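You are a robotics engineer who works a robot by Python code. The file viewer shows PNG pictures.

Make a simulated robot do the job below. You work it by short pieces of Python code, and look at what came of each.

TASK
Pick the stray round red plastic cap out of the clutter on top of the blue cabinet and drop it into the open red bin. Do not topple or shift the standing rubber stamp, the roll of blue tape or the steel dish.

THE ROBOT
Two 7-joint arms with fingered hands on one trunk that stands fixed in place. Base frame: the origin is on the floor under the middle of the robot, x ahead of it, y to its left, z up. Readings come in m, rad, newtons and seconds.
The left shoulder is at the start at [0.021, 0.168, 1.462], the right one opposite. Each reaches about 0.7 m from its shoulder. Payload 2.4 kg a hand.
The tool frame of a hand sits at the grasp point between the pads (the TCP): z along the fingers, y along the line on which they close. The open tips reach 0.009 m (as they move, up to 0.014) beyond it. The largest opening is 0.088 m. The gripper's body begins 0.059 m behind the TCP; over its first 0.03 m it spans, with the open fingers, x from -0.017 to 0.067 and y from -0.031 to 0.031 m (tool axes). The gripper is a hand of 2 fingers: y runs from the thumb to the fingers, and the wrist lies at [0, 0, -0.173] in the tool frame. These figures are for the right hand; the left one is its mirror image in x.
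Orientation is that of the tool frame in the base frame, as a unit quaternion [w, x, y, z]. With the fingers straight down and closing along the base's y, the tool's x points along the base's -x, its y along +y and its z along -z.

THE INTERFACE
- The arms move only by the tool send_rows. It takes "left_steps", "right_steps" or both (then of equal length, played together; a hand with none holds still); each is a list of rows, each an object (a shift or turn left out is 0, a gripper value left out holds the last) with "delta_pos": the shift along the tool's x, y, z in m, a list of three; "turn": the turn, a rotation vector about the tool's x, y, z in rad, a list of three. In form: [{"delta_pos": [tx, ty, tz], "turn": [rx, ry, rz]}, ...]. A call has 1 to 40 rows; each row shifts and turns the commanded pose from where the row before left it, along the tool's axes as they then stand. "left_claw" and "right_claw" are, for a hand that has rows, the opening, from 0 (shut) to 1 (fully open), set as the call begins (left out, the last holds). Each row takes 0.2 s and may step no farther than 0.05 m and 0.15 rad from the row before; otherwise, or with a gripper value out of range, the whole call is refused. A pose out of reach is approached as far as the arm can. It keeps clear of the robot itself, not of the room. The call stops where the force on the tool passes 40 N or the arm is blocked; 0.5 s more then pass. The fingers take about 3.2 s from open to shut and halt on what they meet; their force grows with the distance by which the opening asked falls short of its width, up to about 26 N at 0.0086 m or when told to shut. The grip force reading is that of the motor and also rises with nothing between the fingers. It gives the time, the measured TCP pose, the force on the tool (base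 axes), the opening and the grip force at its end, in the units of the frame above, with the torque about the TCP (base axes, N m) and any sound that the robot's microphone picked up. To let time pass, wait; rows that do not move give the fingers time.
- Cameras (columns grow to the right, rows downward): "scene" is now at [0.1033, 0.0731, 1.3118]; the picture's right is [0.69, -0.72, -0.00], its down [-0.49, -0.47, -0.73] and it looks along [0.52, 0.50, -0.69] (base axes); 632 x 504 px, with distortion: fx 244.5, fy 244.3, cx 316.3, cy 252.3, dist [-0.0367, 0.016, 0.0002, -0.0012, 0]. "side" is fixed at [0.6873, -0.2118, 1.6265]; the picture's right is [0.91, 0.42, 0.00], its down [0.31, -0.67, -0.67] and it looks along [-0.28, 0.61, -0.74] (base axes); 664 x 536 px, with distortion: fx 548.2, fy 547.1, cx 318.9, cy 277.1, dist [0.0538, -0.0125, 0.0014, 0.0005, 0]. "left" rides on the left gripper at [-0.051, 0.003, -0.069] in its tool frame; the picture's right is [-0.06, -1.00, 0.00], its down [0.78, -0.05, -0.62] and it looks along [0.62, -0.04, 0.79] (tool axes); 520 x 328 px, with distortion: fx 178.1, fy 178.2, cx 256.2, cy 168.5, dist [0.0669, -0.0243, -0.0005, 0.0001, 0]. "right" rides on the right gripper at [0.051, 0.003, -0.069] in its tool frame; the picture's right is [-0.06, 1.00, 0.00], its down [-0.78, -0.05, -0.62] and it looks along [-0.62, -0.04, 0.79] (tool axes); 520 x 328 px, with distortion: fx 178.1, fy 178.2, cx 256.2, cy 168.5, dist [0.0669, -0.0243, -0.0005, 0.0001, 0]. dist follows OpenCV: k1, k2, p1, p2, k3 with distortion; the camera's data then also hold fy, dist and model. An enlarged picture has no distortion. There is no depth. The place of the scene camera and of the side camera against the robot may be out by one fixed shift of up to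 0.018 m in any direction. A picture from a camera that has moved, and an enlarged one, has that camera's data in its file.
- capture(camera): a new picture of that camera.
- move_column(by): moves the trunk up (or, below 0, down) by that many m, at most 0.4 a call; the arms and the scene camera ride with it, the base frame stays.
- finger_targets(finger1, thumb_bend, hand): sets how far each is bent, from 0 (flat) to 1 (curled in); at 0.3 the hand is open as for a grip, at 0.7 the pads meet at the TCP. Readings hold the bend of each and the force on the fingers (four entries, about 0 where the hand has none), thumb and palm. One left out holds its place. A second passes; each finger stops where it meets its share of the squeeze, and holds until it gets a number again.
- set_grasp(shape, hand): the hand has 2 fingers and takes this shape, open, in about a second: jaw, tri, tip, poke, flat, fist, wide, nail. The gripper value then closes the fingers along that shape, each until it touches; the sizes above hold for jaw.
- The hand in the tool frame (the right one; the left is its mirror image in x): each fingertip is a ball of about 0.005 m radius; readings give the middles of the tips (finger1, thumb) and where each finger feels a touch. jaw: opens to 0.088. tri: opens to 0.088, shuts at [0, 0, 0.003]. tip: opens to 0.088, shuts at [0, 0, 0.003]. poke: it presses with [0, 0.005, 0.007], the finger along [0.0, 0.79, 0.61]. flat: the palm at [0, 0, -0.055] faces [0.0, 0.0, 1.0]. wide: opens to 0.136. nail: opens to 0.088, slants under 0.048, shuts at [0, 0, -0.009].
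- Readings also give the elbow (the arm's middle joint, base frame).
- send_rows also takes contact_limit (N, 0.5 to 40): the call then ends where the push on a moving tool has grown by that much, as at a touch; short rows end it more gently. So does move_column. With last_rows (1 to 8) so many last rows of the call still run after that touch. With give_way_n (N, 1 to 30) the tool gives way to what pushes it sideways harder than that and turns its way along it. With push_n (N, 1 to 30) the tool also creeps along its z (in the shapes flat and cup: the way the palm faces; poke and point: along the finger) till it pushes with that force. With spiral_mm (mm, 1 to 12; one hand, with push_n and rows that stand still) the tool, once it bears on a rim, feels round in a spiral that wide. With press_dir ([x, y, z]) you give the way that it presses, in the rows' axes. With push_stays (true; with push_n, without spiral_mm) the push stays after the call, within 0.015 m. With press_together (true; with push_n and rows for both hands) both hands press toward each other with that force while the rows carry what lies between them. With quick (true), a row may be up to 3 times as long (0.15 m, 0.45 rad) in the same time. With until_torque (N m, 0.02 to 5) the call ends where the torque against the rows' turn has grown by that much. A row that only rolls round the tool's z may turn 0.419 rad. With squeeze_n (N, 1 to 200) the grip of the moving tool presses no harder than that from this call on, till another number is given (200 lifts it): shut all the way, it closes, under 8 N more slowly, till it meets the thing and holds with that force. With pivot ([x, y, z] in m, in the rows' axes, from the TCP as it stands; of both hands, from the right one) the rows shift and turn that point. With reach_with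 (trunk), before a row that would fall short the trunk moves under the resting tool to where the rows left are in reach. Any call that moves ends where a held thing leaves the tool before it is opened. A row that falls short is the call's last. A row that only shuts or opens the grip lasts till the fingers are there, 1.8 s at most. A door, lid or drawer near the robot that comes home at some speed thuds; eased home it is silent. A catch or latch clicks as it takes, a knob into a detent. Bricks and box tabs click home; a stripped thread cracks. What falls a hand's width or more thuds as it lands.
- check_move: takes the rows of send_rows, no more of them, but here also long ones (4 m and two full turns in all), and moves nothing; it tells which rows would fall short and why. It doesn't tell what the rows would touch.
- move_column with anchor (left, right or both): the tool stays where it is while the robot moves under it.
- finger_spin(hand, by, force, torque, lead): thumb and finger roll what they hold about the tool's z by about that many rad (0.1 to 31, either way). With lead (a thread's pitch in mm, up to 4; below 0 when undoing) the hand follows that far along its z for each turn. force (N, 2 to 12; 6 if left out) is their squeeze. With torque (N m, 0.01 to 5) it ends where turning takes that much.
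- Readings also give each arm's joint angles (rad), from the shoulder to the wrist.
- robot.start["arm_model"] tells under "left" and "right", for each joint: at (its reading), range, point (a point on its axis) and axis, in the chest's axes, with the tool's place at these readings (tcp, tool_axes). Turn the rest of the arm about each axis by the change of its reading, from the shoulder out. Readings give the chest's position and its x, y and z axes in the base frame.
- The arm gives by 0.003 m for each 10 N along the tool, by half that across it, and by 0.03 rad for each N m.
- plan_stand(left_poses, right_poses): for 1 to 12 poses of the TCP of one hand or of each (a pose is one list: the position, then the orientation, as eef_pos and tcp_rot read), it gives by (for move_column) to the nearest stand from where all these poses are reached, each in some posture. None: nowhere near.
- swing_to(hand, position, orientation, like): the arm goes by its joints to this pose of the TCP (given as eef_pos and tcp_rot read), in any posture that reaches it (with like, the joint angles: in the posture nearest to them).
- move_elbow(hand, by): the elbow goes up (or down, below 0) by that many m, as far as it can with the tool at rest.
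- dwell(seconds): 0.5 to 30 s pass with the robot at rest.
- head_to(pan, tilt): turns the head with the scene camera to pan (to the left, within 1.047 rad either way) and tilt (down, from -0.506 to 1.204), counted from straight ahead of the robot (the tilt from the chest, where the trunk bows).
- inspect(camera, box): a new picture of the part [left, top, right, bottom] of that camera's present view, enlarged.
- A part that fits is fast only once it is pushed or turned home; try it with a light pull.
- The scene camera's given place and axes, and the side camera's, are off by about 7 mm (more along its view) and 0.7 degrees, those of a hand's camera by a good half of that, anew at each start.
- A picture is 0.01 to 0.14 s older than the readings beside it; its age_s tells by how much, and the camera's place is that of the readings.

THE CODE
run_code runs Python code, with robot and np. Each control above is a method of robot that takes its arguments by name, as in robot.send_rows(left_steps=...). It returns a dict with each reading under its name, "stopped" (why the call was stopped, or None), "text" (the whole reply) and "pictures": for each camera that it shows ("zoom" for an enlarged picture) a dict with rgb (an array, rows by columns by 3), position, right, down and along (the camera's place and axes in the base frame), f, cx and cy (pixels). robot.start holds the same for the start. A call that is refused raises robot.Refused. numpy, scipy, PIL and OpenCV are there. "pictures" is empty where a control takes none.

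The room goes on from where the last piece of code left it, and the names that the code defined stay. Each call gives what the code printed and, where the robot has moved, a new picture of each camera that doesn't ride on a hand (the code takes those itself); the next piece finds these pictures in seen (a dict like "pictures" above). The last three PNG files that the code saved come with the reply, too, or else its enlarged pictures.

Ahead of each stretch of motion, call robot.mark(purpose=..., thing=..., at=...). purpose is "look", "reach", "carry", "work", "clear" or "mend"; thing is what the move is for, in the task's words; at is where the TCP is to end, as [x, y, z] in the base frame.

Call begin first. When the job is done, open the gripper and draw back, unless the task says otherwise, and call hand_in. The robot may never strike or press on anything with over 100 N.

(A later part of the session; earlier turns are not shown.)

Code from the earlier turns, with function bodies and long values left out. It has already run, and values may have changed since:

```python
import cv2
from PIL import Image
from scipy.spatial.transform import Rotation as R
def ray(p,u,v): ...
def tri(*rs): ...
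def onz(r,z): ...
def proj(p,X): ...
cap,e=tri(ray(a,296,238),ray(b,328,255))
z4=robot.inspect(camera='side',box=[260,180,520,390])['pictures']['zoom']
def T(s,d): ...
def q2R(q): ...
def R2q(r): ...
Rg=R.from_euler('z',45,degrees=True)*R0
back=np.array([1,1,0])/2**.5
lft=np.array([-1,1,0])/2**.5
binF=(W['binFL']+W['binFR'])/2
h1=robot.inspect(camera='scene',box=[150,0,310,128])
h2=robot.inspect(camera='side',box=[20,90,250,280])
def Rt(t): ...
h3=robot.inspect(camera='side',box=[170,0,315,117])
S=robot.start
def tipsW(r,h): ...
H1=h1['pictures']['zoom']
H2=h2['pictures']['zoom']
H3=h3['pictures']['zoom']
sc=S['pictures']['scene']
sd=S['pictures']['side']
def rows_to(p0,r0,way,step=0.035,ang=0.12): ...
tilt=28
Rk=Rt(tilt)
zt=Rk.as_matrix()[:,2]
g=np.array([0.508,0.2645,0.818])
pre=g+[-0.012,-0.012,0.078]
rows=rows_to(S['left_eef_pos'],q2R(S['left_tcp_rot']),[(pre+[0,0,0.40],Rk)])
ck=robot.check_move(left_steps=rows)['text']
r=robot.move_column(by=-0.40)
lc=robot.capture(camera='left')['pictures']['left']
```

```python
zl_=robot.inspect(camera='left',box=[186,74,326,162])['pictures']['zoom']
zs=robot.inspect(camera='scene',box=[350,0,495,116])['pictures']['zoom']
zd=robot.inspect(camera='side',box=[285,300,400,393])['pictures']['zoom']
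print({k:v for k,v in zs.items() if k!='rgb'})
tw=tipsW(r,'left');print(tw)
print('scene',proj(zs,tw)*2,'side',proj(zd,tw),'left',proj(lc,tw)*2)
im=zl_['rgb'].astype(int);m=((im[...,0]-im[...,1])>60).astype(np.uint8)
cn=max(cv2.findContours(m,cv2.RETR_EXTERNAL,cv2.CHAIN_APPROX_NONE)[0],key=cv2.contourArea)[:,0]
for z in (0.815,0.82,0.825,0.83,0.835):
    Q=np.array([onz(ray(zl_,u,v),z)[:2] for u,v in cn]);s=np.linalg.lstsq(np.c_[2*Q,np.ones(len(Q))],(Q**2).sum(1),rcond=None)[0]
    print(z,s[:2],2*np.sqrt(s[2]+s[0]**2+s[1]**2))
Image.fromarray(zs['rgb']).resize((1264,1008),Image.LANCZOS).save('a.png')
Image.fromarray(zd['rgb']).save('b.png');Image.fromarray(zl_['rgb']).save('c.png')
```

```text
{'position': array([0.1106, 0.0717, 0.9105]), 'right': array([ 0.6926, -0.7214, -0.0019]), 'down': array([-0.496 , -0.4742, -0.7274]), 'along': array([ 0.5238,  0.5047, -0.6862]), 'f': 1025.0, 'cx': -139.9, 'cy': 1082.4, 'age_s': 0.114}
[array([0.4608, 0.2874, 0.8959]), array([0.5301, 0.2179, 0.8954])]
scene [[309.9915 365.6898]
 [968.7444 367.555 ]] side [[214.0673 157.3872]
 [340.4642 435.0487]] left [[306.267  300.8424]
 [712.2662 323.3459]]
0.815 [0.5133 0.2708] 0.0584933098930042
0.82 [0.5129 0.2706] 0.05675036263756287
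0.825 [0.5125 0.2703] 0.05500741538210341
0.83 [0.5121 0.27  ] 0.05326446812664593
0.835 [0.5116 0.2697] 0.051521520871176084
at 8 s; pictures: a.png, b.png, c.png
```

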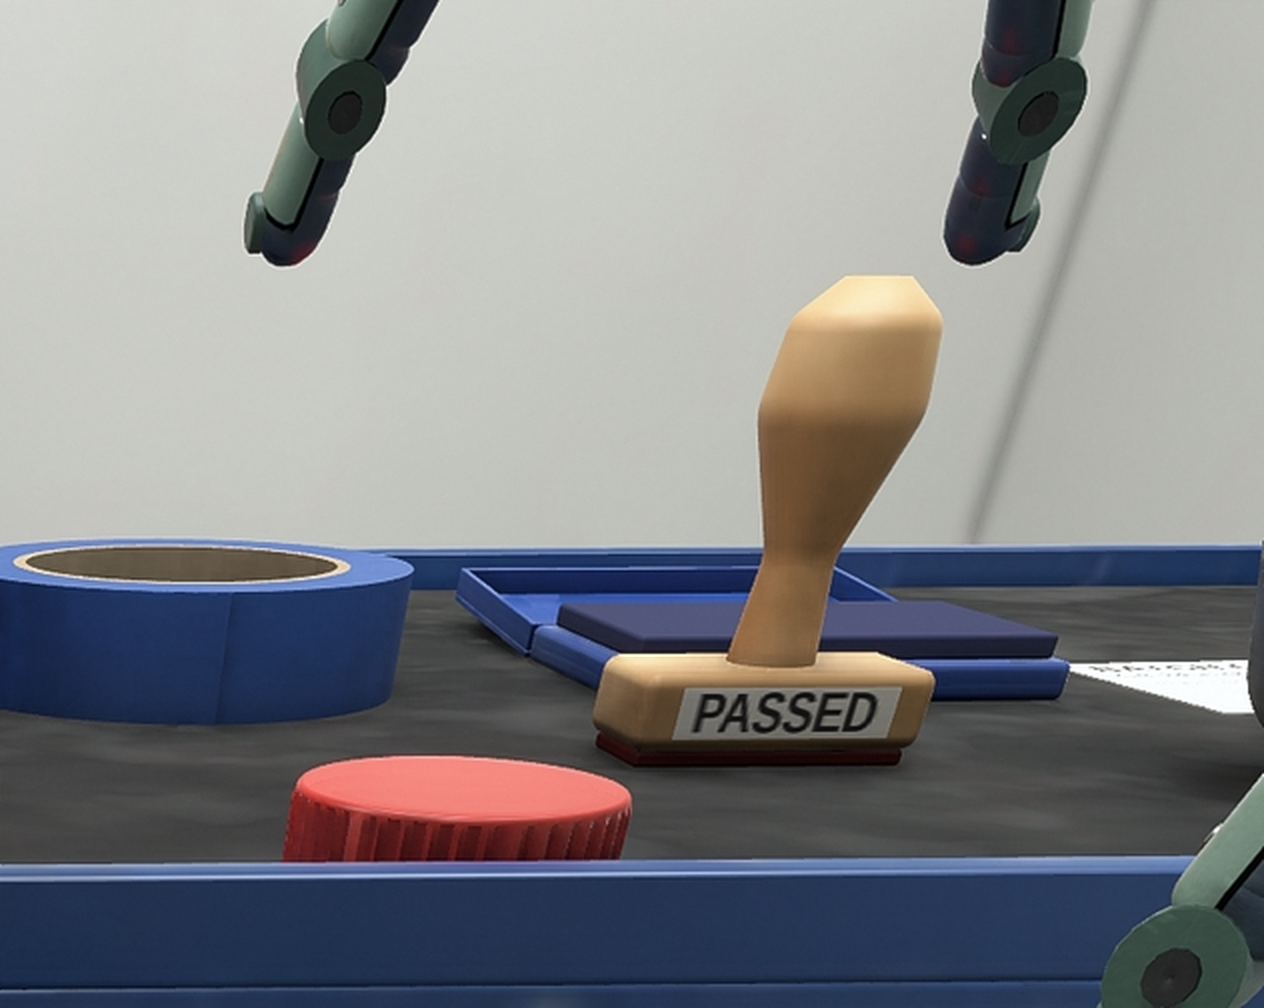

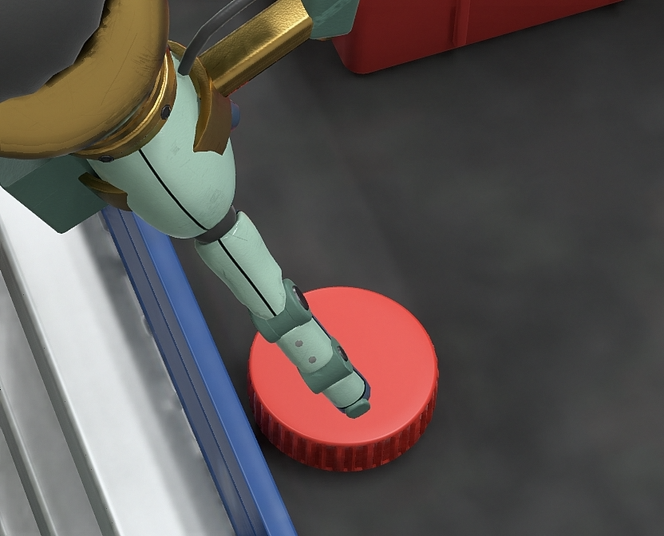

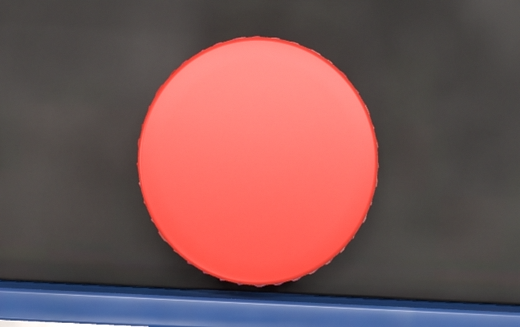

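```python
th,e=tri(ray(zs,977/2,232/2),ray(zd,353,397));print(th,e,tw[1]-th)
cc,e=tri(ray(zs,463/2,789/2),ray(zd,344,366));print(cc,e,cc+tw[1]-th)
# each camera shifted on its own so that it sees the thumb right
def sh(p,uv,X):
    o,d=ray(p,*uv);v=X-o;q=dict(p);q['position']=p['position']+v-d*(v@d);print('shift',v-d*(v@d));return q
zs2=sh(zs,(977/2,232/2),tw[1]);zd2=sh(zd,(353,397),tw[1])
print(tri(ray(zs2,463/2,789/2),ray(zd2,344,366)))
print(tri(ray(zs2,463/2,789/2),ray(zd2,344,366),ray(zl_,258,161)))
print('lip top',onz(ray(zs2,463/2,862/2),0.815),onz(ray(zs2,463/2,862/2),0.82))
print(proj(lc,tw)*2)
zf=robot.inspect(camera='left',box=[120,70,400,246])['pictures']['zoom']
im=zf['rgb'].copy()
for u,v in proj(zf,tw): cv2.circle(im,(int(round(u)),int(round(v))),2,(255,255,0),-1)
Image.fromarray(im).resize((1560,984),Image.LANCZOS).save('c.png')
```

```text
[0.5312 0.2225 0.9097] [0.0007, 0.0007] [-0.0012 -0.0045 -0.0143]
[0.5094 0.2736 0.8388] [0.0003, 0.0003] [0.5082 0.2691 0.8245]
shift [ 0.0015 -0.0042 -0.0146]
shift [ 0.0005 -0.0091 -0.0056]
(array([0.5083, 0.2688, 0.825 ]), [0.0004, 0.0004])
(array([0.5106, 0.2699, 0.8248]), [0.0005, 0.0025, 0.0026])
lip top [0.5045 0.2636 0.815 ] [0.4802 0.2515 0.82  ]
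[[306.267  300.8424]
 [712.2662 323.3459]]
at 8 s; pictures: c.png
```

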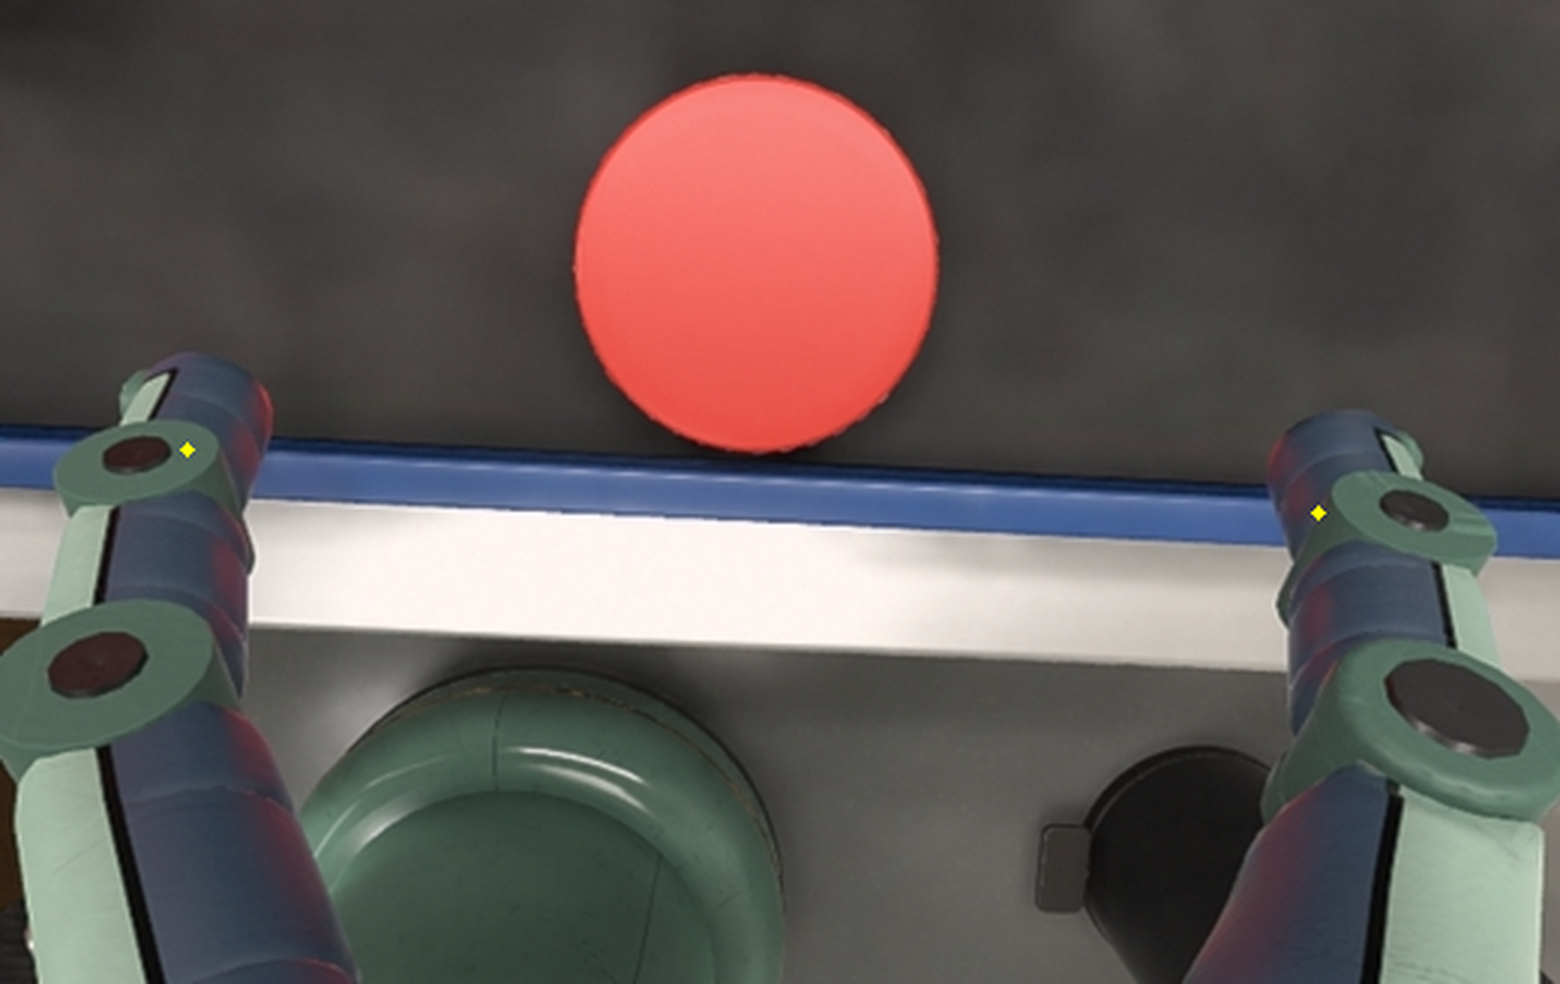

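```python
capc=np.array([0.5087,0.2688,0.8175])
g=capc-0.003*zt+[0,0,0.006]
robot.mark(purpose='reach',thing='red plastic cap',at=(capc-0.003*zt).tolist())
p0=np.array(r['left_eef_pos']);r0=q2R(r['left_tcp_rot'])
rows=rows_to(p0,r0,[(g+[-0.002,-0.002,0.025],Rk),(g+[0,0,0.010],Rk),(g+[0,0,0.003],Rk),(g,Rk)],step=0.018)
ck=robot.check_move(left_steps=rows)['text'];print(ck)
assert 'every row' in ck
r=robot.send_rows(left_steps=rows,left_claw=0.82);print(r['text'])
tw=tipsW(r,'left');print(tw,(tw[0]+tw[1])/2)
zf=robot.inspect(camera='left',box=[120,60,400,236])['pictures']['zoom']
zs=robot.inspect(camera='scene',box=[355,45,455,125])['pictures']['zoom']
zd=robot.inspect(camera='side',box=[290,315,400,404])['pictures']['zoom']
```

```text
every row is in reach
left fingertips at the last pose, as now bent (base frame): [[0.474, 0.303, 0.824], [0.544, 0.233, 0.824]]
time_s: 9.9
left_eef_pos: [0.5069, 0.2667, 0.8258]
left_tcp_rot: [0.22, -0.371, 0.897, 0.092]
left_ft_force: [0.1, -0.7, -0.5]
left_ft_torque: [0.01, -0.01, 0.0]
left_gripper_width: 0.0722
left_finger_force: 0.0
left_shape: jaw
left_bend: [0.36, 0.38]
left_finger forces: [0.0, 0.0, 0.0, 0.0, 0.0, 0.0]
left_fingertips: [[0.0006, 0.0421, 0.004], [0.0, -0.0419, 0.0031]]
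left_joint angles: [1.208, 0.808, -1.141, 1.569, -2.381, 1.578, -0.12]
left_elbow: [0.2369, 0.3455, 0.9765]
right_eef_pos: [0.3514, 0.0704, 0.8369]
right_tcp_rot: [-0.001, -0.001, 1.0, -0.001]
right_ft_force: [-0.9, 0.6, -0.8]
right_ft_torque: [-0.01, -0.02, 0.01]
right_gripper_width: 0.088
right_finger_force: 0.0
right_shape: jaw
right_bend: [0.3, 0.3]
right_finger forces: [0.0, 0.1, 0.0, 0.0, 0.0, 0.0]
right_fingertips: [[0.0005, 0.0489, 0.0041], [-0.0008, -0.0499, 0.003]]
right_joint angles: [1.265, 0.108, -1.288, 1.709, 1.166, -1.841, -0.089]
right_elbow: [0.3007, -0.1702, 0.9552]
left joints allow a turn about the tool's z of: [3.142, -3.491]
trunk travel left (down, up): [-0.291, 0.559]
chest position: [0.0345, 0.0014, 1.0629]
chest axes: [[0.9923, -0.0001, -0.1238], [0.0, 1.0, -0.0012], [0.1238, 0.0012, 0.9923]]
head pan, tilt: [0.764, 0.752]
[array([0.4781, 0.2974, 0.8221]), array([0.5375, 0.2381, 0.823 ])] [0.5078 0.2677 0.8225]
at 10 s; pictures: scene, side, 070_zoom.png, 071_zoom.png, 072_zoom.png
```

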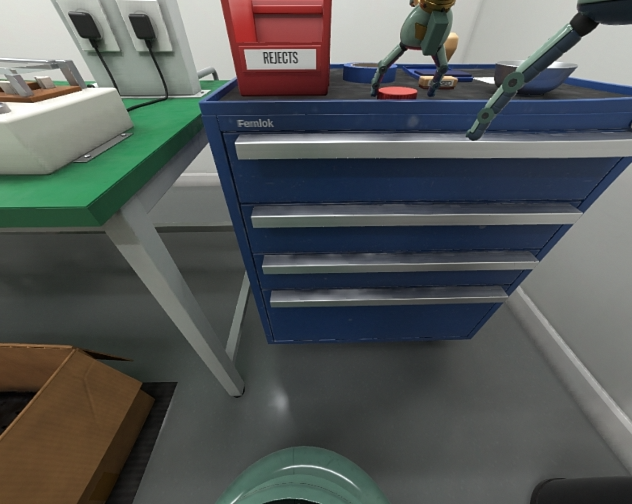

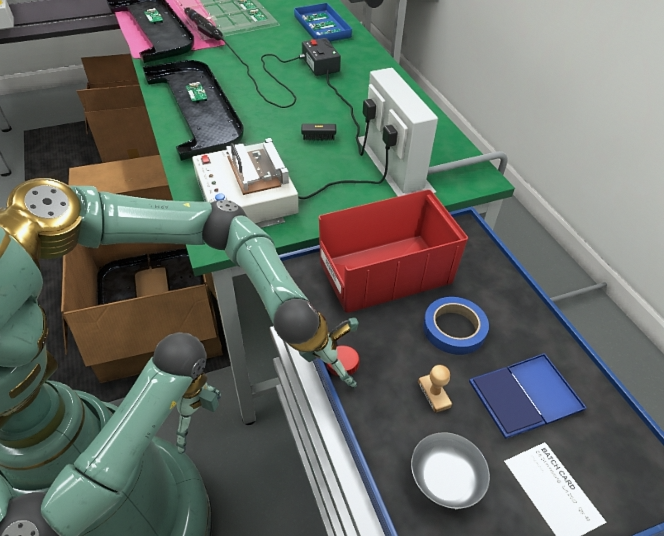

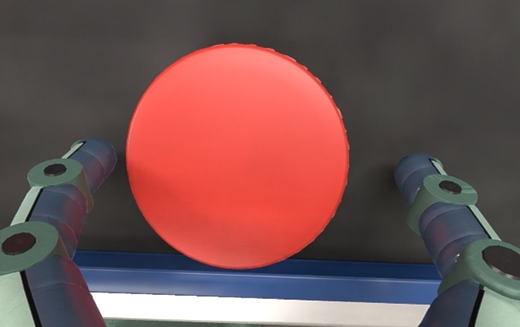

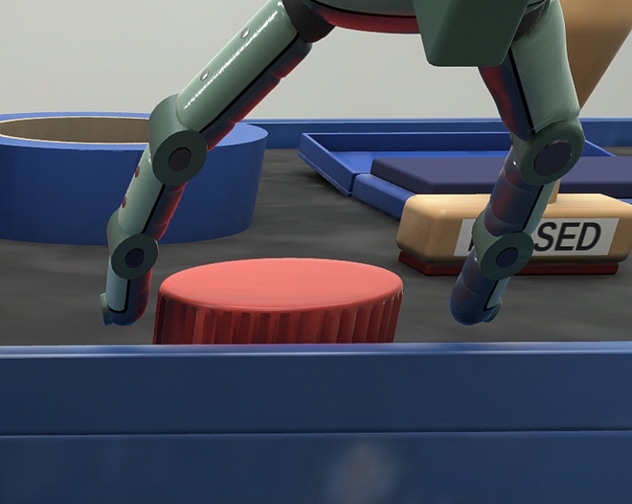

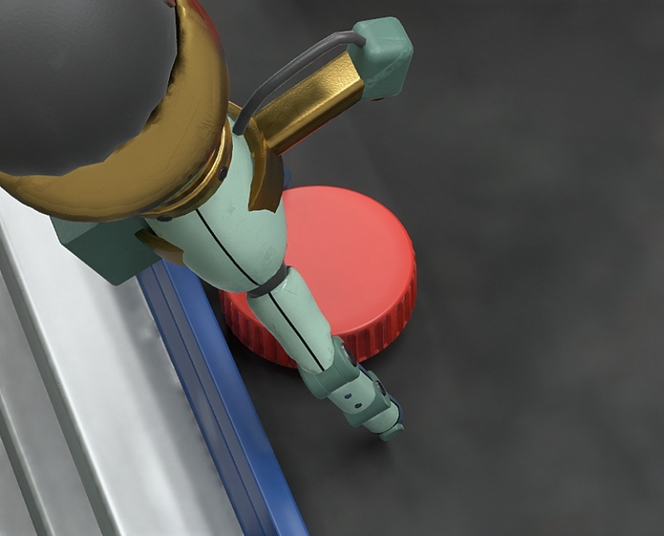

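```python
mid=(tw[0]+tw[1])/2
zs2=sh(zs,(470,304),tw[1]);zd2=sh(zd,(387,420),tw[1])
print(tri(ray(zs2,281,284),ray(zd2,317,266)))
zf2=sh(zf,(256,167),mid)
im=zf['rgb'].astype(int);m=((im[...,0]-im[...,1])>80).astype(np.uint8)
cn=max(cv2.findContours(m,cv2.RETR_EXTERNAL,cv2.CHAIN_APPROX_NONE)[0],key=cv2.contourArea)[:,0]
for z in (0.823,0.825,0.827):
    Q=np.array([onz(ray(zf2,u,v),z)[:2] for u,v in cn]);s=np.linalg.lstsq(np.c_[2*Q,np.ones(len(Q))],(Q**2).sum(1),rcond=None)[0]
    print(z,s[:2],2*np.sqrt(s[2]+s[0]**2+s[1]**2),(s[:2]-mid[:2])@back[:2],(s[:2]-mid[:2])@lft[:2])
Image.fromarray(zf['rgb']).resize((1560,984),Image.LANCZOS).save('c.png')
```

```text
shift [-0.0001 -0.0055 -0.0133]
shift [-0.0005 -0.0099 -0.0056]
(array([0.5018, 0.2717, 0.8283]), [0.0011, 0.0011])
shift [-0.0026 -0.0022  0.0003]
0.823 [0.5051 0.2718] 0.05750567908197054 0.0009389252018470024 0.004763803236644328
0.825 [0.5052 0.2719] 0.05619388017683517 0.0010883802050178294 0.004732019877795047
0.827 [0.5054 0.2719] 0.0548820812717291 0.0012378352081901872 0.00470023651894557
at 10 s; pictures: c.png
```

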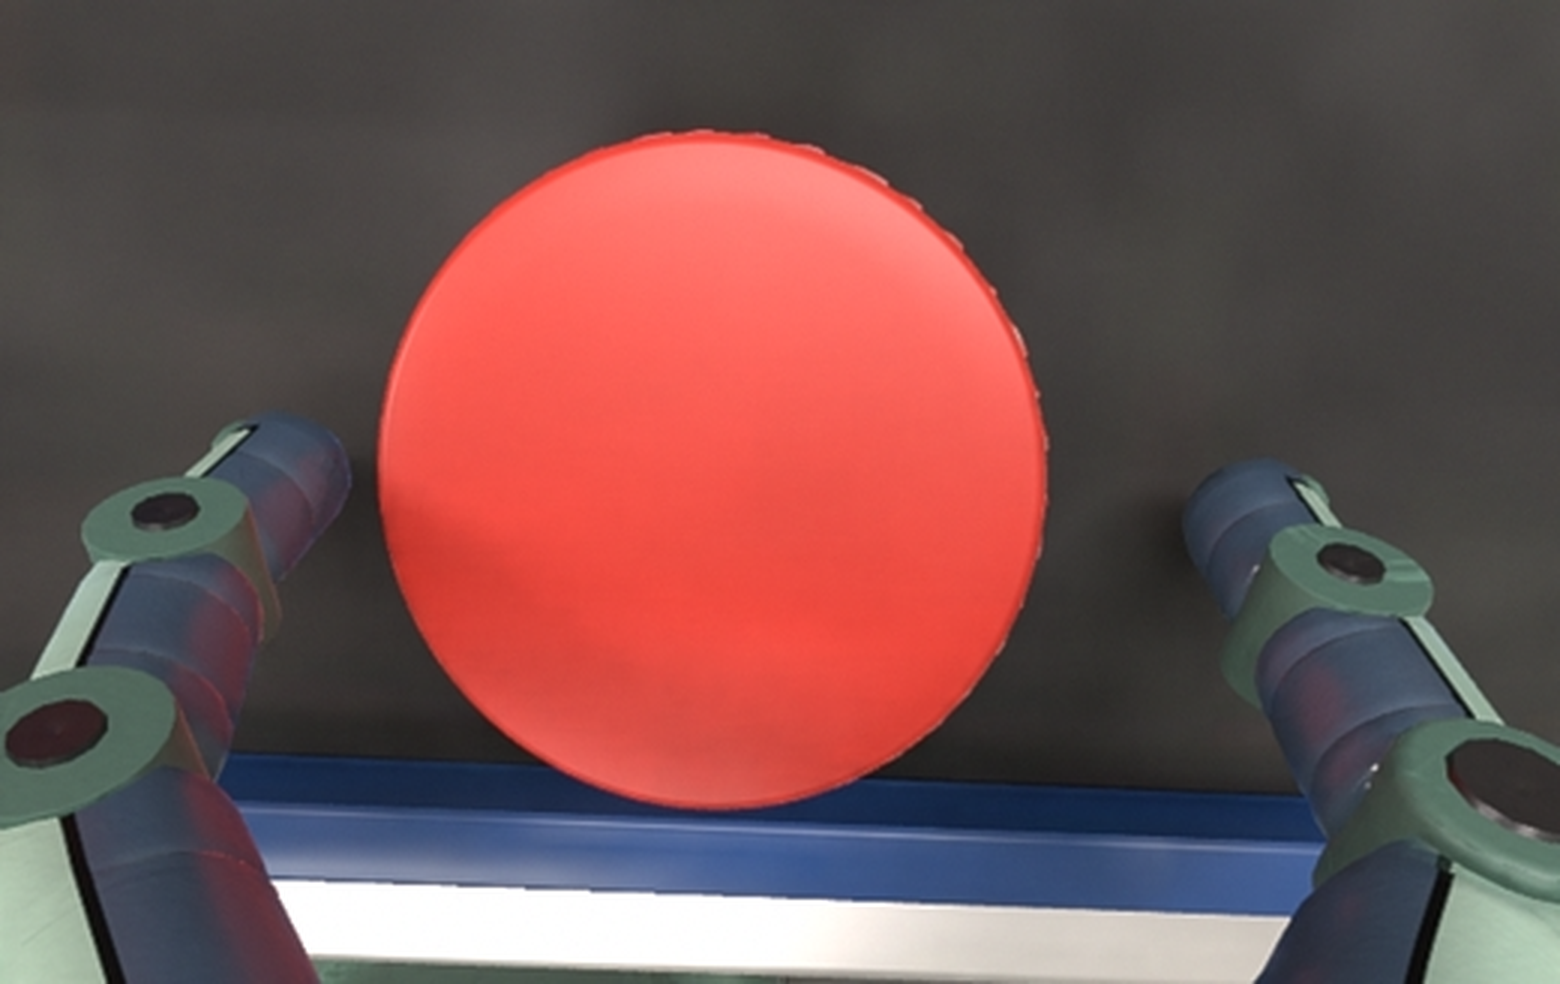

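```python
p0=np.array(r['left_eef_pos']);r0=q2R(r['left_tcp_rot'])
g2=p0+lft*0.0047+back*0.0004+[0,0,-0.0035]
robot.mark(purpose='reach',thing='red plastic cap',at=g2.tolist())
rows=rows_to(p0,r0,[(g2,r0)])+[{'delta_pos':[0,0,0]}]*6
r=robot.send_rows(left_steps=rows,left_claw=0.0,squeeze_n=8)
print('\n'.join(l for l in r['text'].split('\n') if not l.startswith('right')))
tw=tipsW(r,'left');print(tw,(tw[0]+tw[1])/2)
zf=robot.inspect(camera='left',box=[120,60,400,236])['pictures']['zoom']
zs=robot.inspect(camera='scene',box=[355,45,455,125])['pictures']['zoom']
zd=robot.inspect(camera='side',box=[290,315,400,404])['pictures']['zoom']
```

```text
time_s: 11.8
left_eef_pos: [0.5048, 0.2708, 0.8221]
left_tcp_rot: [0.219, -0.373, 0.897, 0.092]
left_ft_force: [-0.6, -0.5, 0.2]
left_mean force: [0.19, 0.13, -0.16]
left_ft_torque: [0.01, 0.03, 0.02]
left_gripper_width: 0.0481
left_finger_force: 8.6
left_shape: jaw
left_bend: [0.52, 0.44]
left_finger forces: [5.6, 0.1, 0.0, 0.0, 5.7, 0.0]
left_fingertips: [[0.0004, 0.0248, 0.0045], [0.0001, -0.0357, 0.003]]
left_touch: [[-0.0001, 0.0215, 0.0039], [0.0001, -0.0338, -0.0004]]
left_joint angles: [1.196, 0.822, -1.141, 1.581, -2.382, 1.569, -0.117]
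left_elbow: [0.232, 0.3482, 0.974]
left joints allow a turn about the tool's z of: [3.142, -3.491]
trunk travel left (down, up): [-0.291, 0.559]
chest position: [0.0345, 0.0014, 1.0629]
chest axes: [[0.9923, -0.0002, -0.1238], [0.0, 1.0, -0.0012], [0.1238, 0.0012, 0.9923]]
head pan, tilt: [0.764, 0.752]
[array([0.4884, 0.2895, 0.818 ]), array([0.531 , 0.2466, 0.8193])] [0.5097 0.268  0.8186]
at 12 s; pictures: scene, side, 075_zoom.png, 076_zoom.png, 077_zoom.png
```

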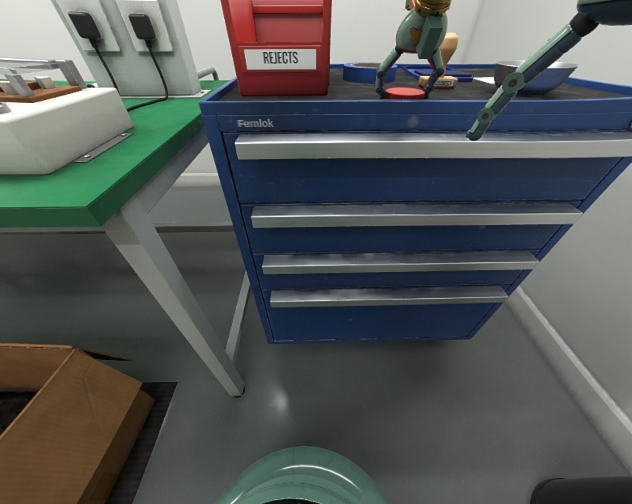

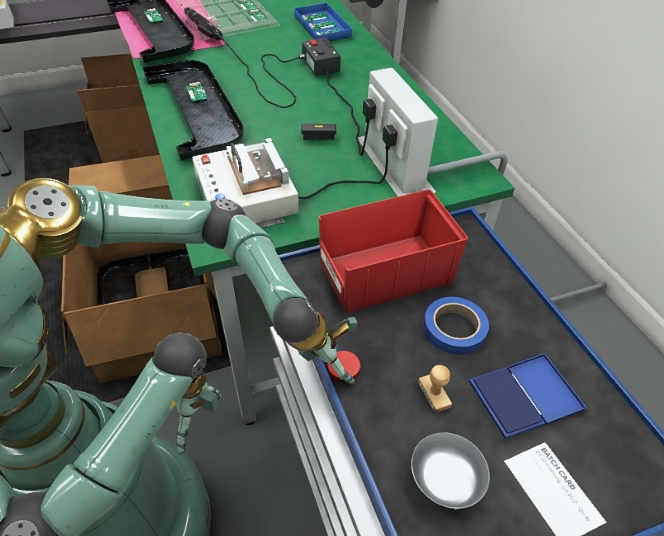

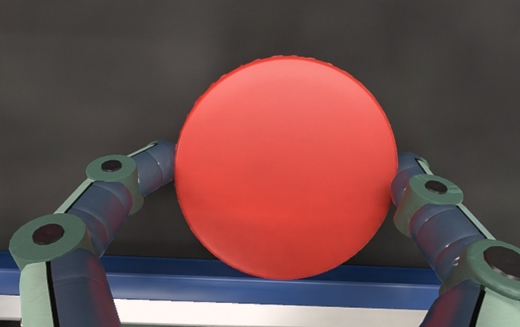

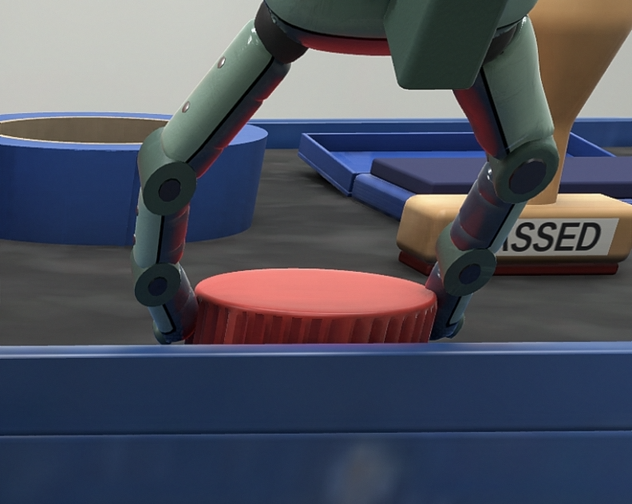

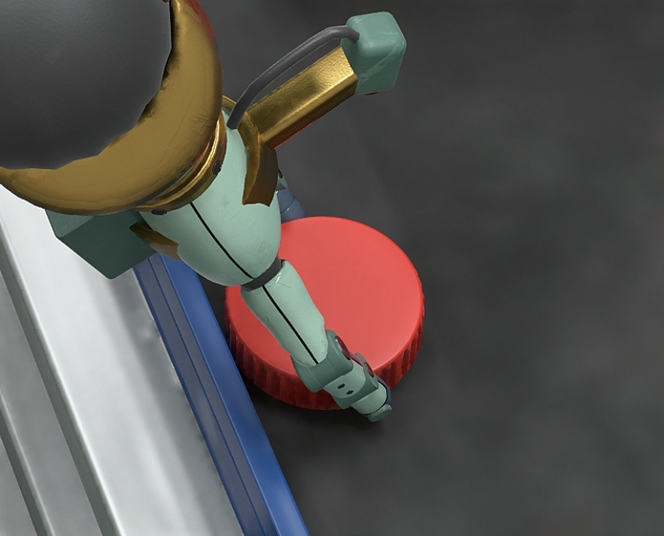

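```python
off=np.array([0.0005,-0.0055,-0.009]);bF=binF+off
p0=np.array(r['left_eef_pos']);r0=q2R(r['left_tcp_rot'])
bx,e=tri(ray(zs,470,88),ray(zd,110,278));bx=bx+[-0.0012,-0.0045,-0.0143];print('box corner',e,r0.inv().apply(bx-p0),(bx-p0)@back,(bx-p0)[2])
print('bin front rel',(bF-p0)@back,(bF-p0)@lft)
Lb=(bF-p0)@lft;Bb=(bF-p0)@back
def Pt(bk,l,z): 
    p=p0+bk*back+l*lft;p[2]=z;return p
way=[Pt(0.001,0,p0[2]+0.006),Pt(0.003,0,p0[2]+0.02),Pt(0.006,0.002,p0[2]+0.045),Pt(0.012,0.008,0.90),Pt(0.02,0.018,0.935),Pt(0.03,0.038,0.965),Pt(0.042,0.068,0.983),Pt(0.058,0.105,0.988),Pt(0.074,0.14,0.987),Pt(Bb+0.042,Lb-0.014,0.982),Pt(Bb+0.05,Lb,0.975)]
rows=rows_to(p0,r0,[(p,r0) for p in way],step=0.045)
ck=robot.check_move(left_steps=rows)['text'];print(len(rows),ck)
for zz in (0.86,0.845,0.835):
    print(zz,robot.check_move(left_steps=rows+rows_to(way[-1],r0,[(Pt(Bb+0.11,Lb,zz),r0)]))['text'])
assert 'every row' in ck
robot.mark(purpose='carry',thing='red plastic cap',at=Pt(Bb+0.11,Lb,0.845).tolist())
r=robot.send_rows(left_steps=rows)
print('\n'.join(l for l in r['text'].split('\n') if not l.startswith('right')))
lc=robot.capture(camera='left')['pictures']['left']
Image.fromarray(lc['rgb']).resize((1040,656),Image.LANCZOS).save('c.png')
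```

```text
box corner [0.0, 0.0] [ 0.0356 -0.0057 -0.0706] -0.06418702659233948 0.04622857831070426
bin front rel 0.04903855100536961 0.17756275668110078
11 every row is in reach
left fingertips at the last pose, as now bent (base frame): [[0.432, 0.486, 0.973], [0.475, 0.442, 0.974]]
0.86 every row is in reach
left fingertips at the last pose, as now bent (base frame): [[0.475, 0.528, 0.858], [0.518, 0.485, 0.859]]
0.845 every row is in reach
left fingertips at the last pose, as now bent (base frame): [[0.475, 0.528, 0.843], [0.518, 0.485, 0.844]]
0.835 every row is in reach
left fingertips at the last pose, as now bent (base frame): [[0.476, 0.528, 0.833], [0.518, 0.485, 0.834]]
time_s: 14.6
left_eef_pos: [0.4472, 0.4661, 0.9765]
left_tcp_rot: [0.223, -0.371, 0.897, 0.093]
left_ft_force: [0.7, 0.0, -0.3]
left_ft_torque: [0.05, -0.03, 0.04]
left_gripper_width: 0.0457
left_finger_force: 7.8
left_shape: jaw
left_bend: [0.52, 0.45]
left_finger forces: [8.2, 0.0, 0.0, 0.0, 8.3, 0.1]
left_fingertips: [[0.0003, 0.025, 0.003], [0.0001, -0.0357, 0.003]]
left_touch: [[0.0004, 0.0222, 0.003], [-0.0005, -0.0334, 0.0017]]
left_joint angles: [1.415, 1.276, -0.942, 1.494, -2.08, 1.623, -0.695]
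left_elbow: [0.1527, 0.422, 1.0488]
left joints allow a turn about the tool's z of: [2.269, -4.189]
trunk travel left (down, up): [-0.291, 0.559]
chest position: [0.0333, 0.0015, 1.0622]
chest axes: [[0.9924, -0.0002, -0.1234], [0.0, 1.0, -0.0018], [0.1234, 0.0018, 0.9924]]
head pan, tilt: [0.764, 0.752]
at 15 s; pictures: scene, side, c.png
```

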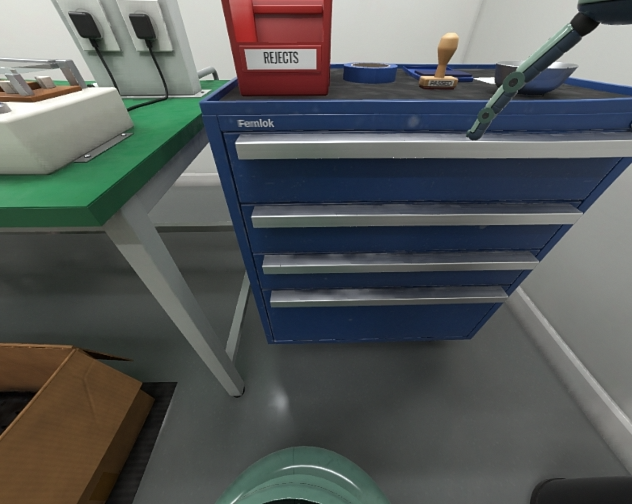

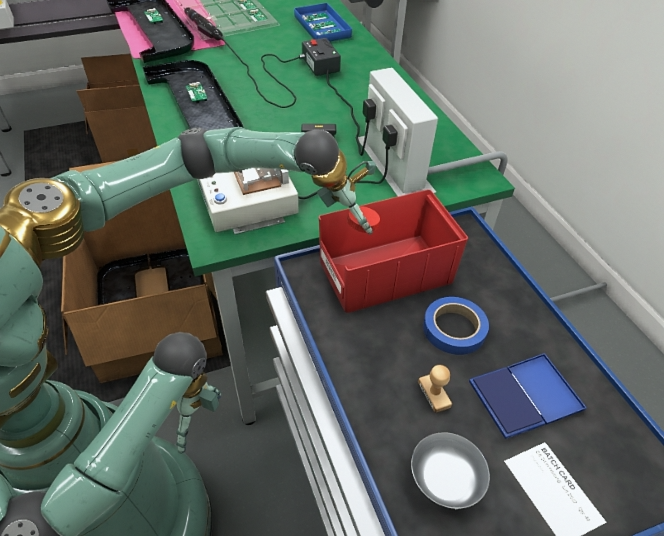

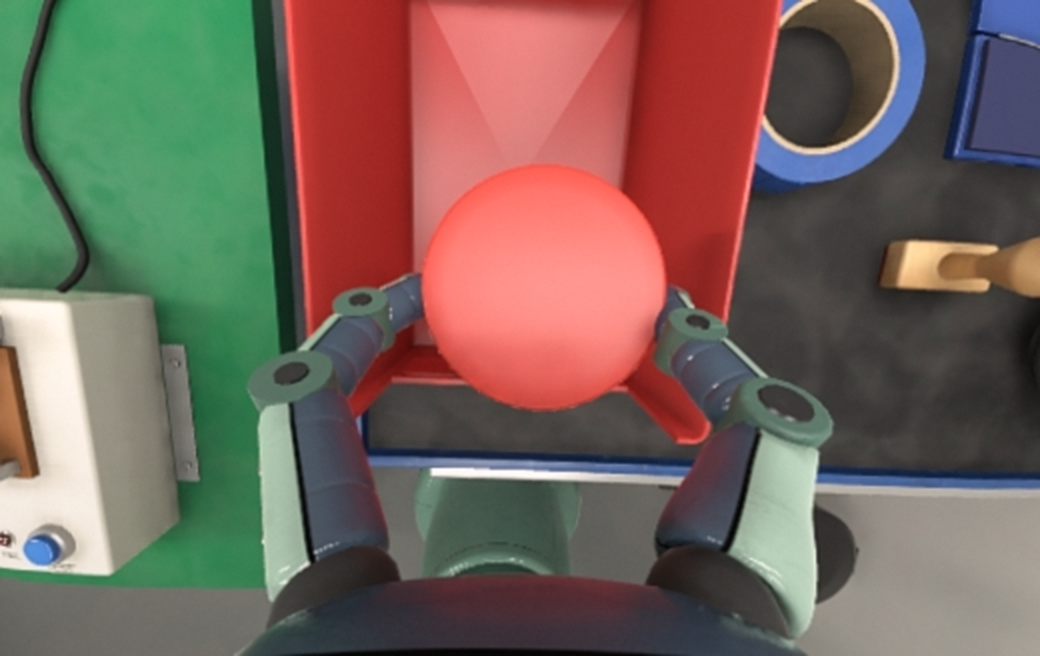

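```python
p1=np.array(r['left_eef_pos']);r1=q2R(r['left_tcp_rot'])
for uv in [(285,0),(308,340),(779,0),(731,330),(705,438)]:
    q=onz(ray(lc,uv[0]/2,uv[1]/2),0.934)-p1;print(round(q@back,4),round(q@lft,4))
way=[Pt(Bb+0.066,Lb,0.955),Pt(Bb+0.084,Lb,0.925),Pt(Bb+0.098,Lb,0.895),Pt(Bb+0.106,Lb,0.872),Pt(Bb+0.109,Lb,0.860),Pt(Bb+0.11,Lb,0.855)]
rows=rows_to(p1,r1,[(p,r1) for p in way],step=0.045)
ck=robot.check_move(left_steps=rows)['text'];print(ck);assert 'every row' in ck
robot.mark(purpose='carry',thing='red plastic cap',at=way[-1].tolist())
r=robot.send_rows(left_steps=rows)
print('\n'.join(l for l in r['text'].split('\n') if not l.startswith('right')))
lc=robot.capture(camera='left')['pictures']['left']
Image.fromarray(lc['rgb']).resize((1040,656),Image.LANCZOS).save('c.png')
```

```text
0.0863 0.0696
-0.015 0.069
0.0969 -0.077
-0.0038 -0.0807
-0.0455 -0.0776
every row is in reach
left fingertips at the last pose, as now bent (base frame): [[0.476, 0.528, 0.852], [0.519, 0.485, 0.852]]
time_s: 16.7
left_eef_pos: [0.4928, 0.5085, 0.854]
left_tcp_rot: [0.223, -0.371, 0.897, 0.093]
left_ft_force: [0.1, 0.1, 0.2]
left_ft_torque: [0.02, 0.0, 0.02]
left_gripper_width: 0.0457
left_finger_force: 7.7
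left_shape: jaw
left_bend: [0.52, 0.45]
left_finger forces: [8.3, 0.1, 0.1, 0.2, 8.2, 0.0]
left_fingertips: [[0.0003, 0.025, 0.003], [0.0001, -0.0357, 0.003]]
left_touch: [[0.0006, 0.0218, 0.003], [-0.0004, -0.0328, 0.0015]]
left_joint angles: [1.236, 1.093, -1.011, 1.052, -2.145, 1.223, -0.834]
left_elbow: [0.1873, 0.3961, 1.0072]
left joints allow a turn about the tool's z of: [2.094, -4.014]
trunk travel left (down, up): [-0.291, 0.559]
chest position: [0.0335, 0.0016, 1.0622]
chest axes: [[0.9923, -0.0002, -0.1236], [0.0, 1.0, -0.0019], [0.1236, 0.0019, 0.9923]]
head pan, tilt: [0.764, 0.752]
at 17 s; pictures: scene, side, c.png
```

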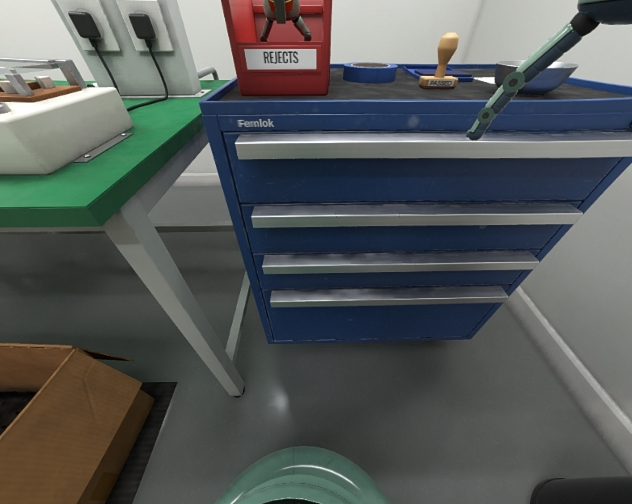

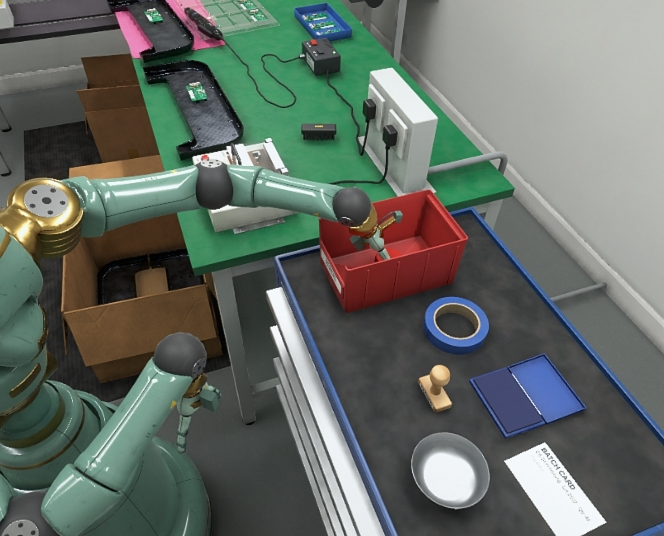

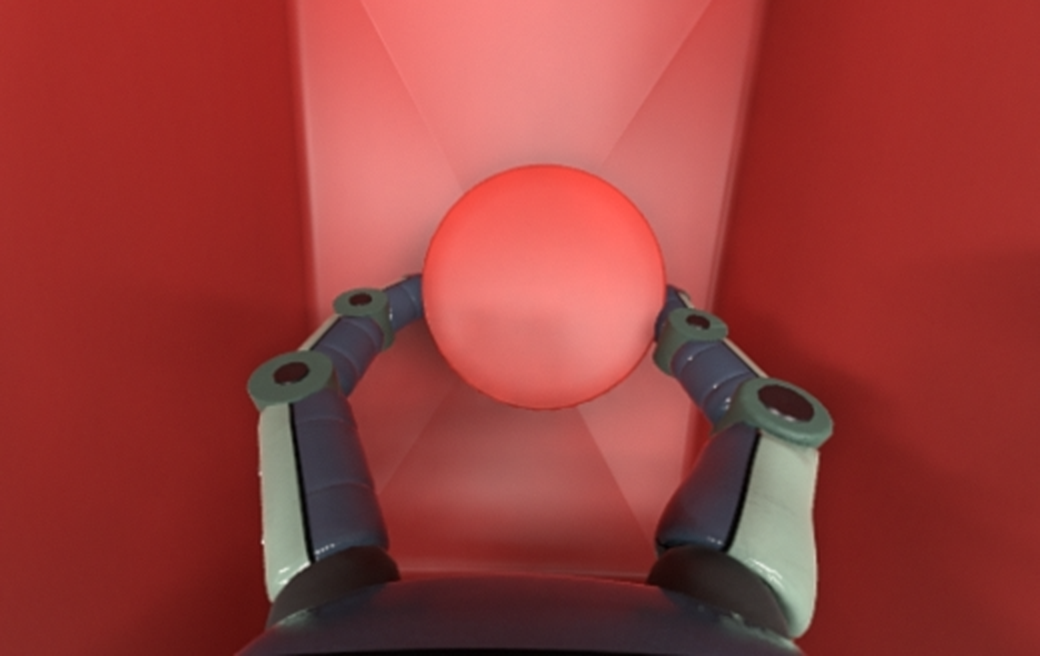

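```python
p1=np.array(r['left_eef_pos']);r1=q2R(r['left_tcp_rot'])
way=[Pt(Bb+0.106,Lb,0.868),Pt(Bb+0.095,Lb,0.90),Pt(Bb+0.08,Lb,0.937),Pt(Bb+0.06,Lb,0.973),Pt(Bb+0.033,Lb,1.005),Pt(Bb+0.003,Lb,1.03),Pt(Bb-0.02,Lb,1.044),Pt(Bb-0.03,Lb,1.05)]
rows=rows_to(p1,r1,[(p,r1) for p in way],step=0.047)
ck=robot.check_move(left_steps=rows)['text'];print(ck);assert 'every row' in ck
robot.mark(purpose='clear',thing='red plastic cap',at=way[-1].tolist())
r=robot.send_rows(left_steps=[{'delta_pos':[0,0,0]}],left_claw=0.85)
print(r['stopped'],r['left_gripper_width'],r['left_finger forces'],[l for l in r['text'].split('\n') if 'sound' in l or 'heard' in l])
assert r['left_gripper_width']>0.065 and max(r['left_finger forces'])<1
r=robot.send_rows(left_steps=rows,left_claw=1.0)
print('\n'.join(l for l in r['text'].split('\n') if not l.startswith('right')))
lc=robot.capture(camera='left')['pictures']['left']
Image.fromarray(lc['rgb']).resize((1040,656),Image.LANCZOS).save('c.png')
zz=robot.inspect(camera='side',box=[260,180,520,390])['pictures']['zoom']
Image.fromarray(np.hstack([z4['rgb'],zz['rgb']])).save('b.png')
s2=robot.capture(camera='side')['pictures']['side']
Image.fromarray(np.clip(np.abs(s2['rgb'].astype(int)-sd['rgb'].astype(int))*3,0,255).astype(np.uint8)).save('a.png')
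```

```text
every row is in reach
left fingertips at the last pose, as now bent (base frame): [[0.376, 0.429, 1.048], [0.42, 0.386, 1.048]]
None 0.0758 [0.1, 0.0, 0.0, 0.0, 0.0, 0.0] []
time_s: 20.6
left_eef_pos: [0.3938, 0.4088, 1.0502]
left_tcp_rot: [0.222, -0.373, 0.896, 0.093]
left_ft_force: [0.4, 0.1, 0.4]
left_ft_torque: [0.0, 0.01, 0.01]
left_gripper_width: 0.0877
left_finger_force: 0.0
left_shape: jaw
left_bend: [0.29, 0.3]
left_finger forces: [0.0, 0.1, 0.0, 0.0, 0.0, 0.1]
left_fingertips: [[-0.0003, 0.0505, 0.0038], [-0.0009, -0.05, 0.0025]]
left_joint angles: [1.543, 1.321, -0.836, 1.799, -1.97, 1.955, -0.527]
left_elbow: [0.1397, 0.4227, 1.0657]
left joints allow a turn about the tool's z of: [2.443, -3.491]
trunk travel left (down, up): [-0.291, 0.559]
chest position: [0.0332, 0.0015, 1.0622]
chest axes: [[0.9924, -0.0002, -0.1233], [0.0, 1.0, -0.0018], [0.1233, 0.0018, 0.9924]]
head pan, tilt: [0.764, 0.752]
at 21 s; pictures: scene, side, c.png, b.png, a.png
```

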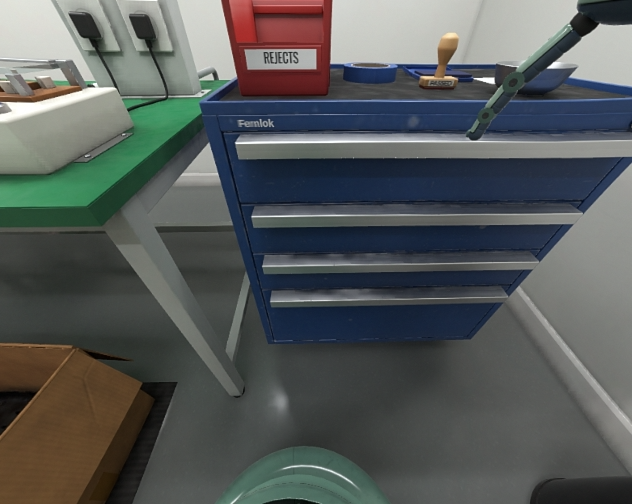

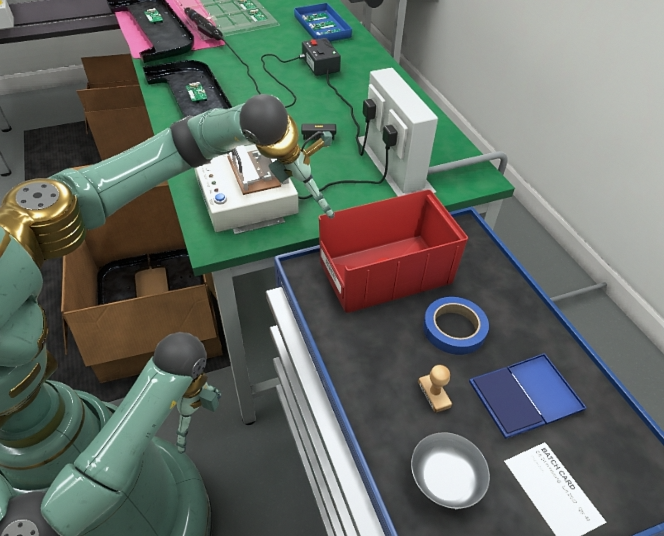

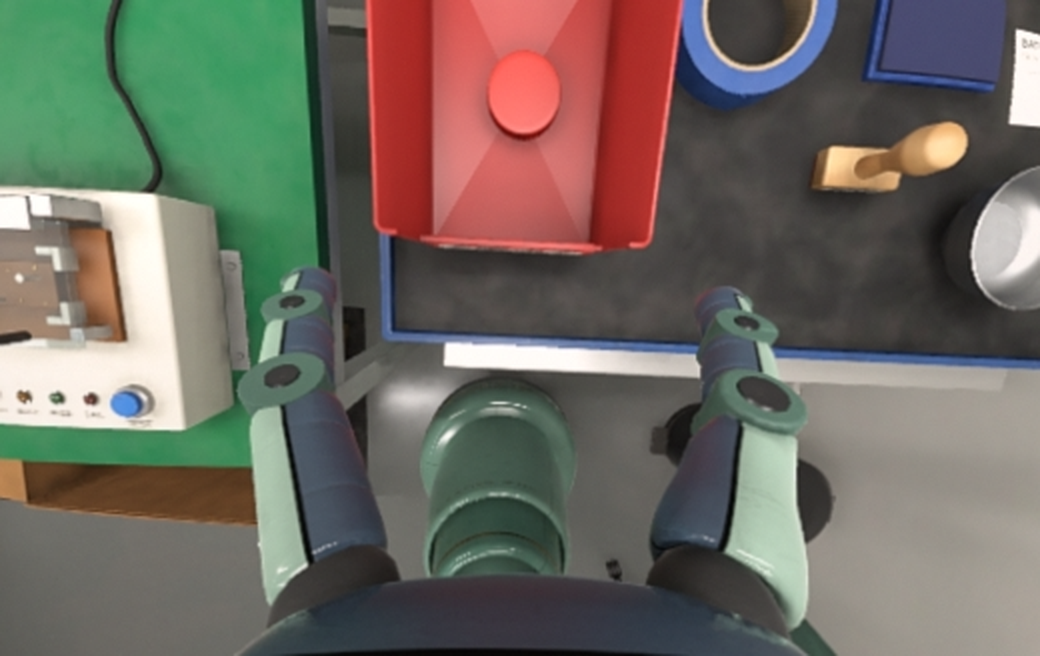

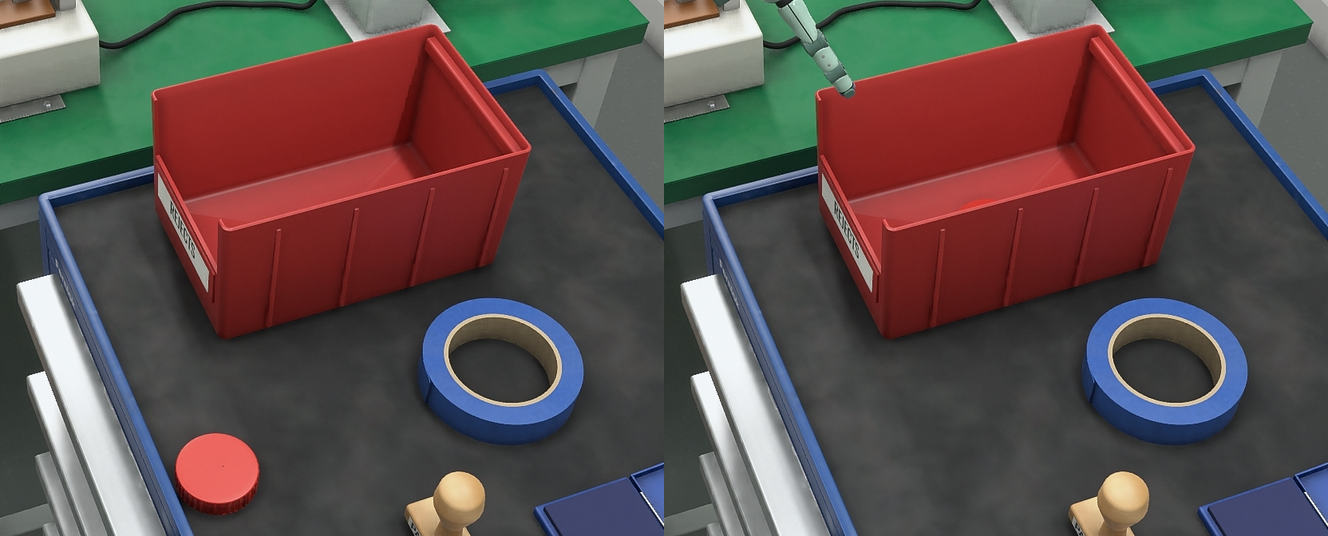

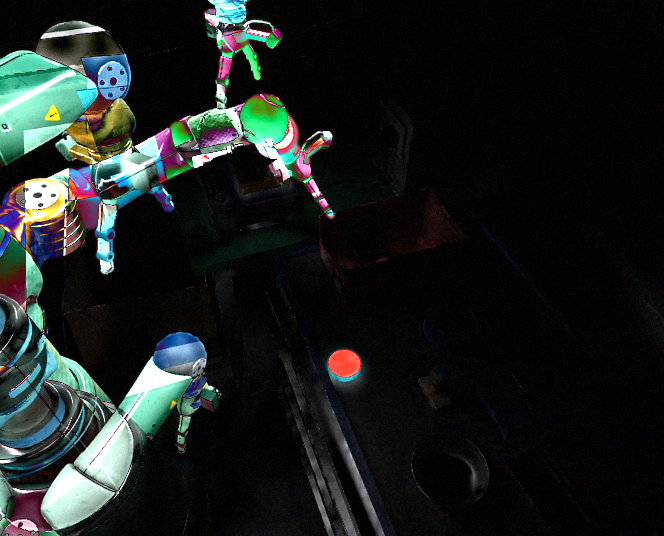

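Request:
hand_in()

```text
Handed in.
```

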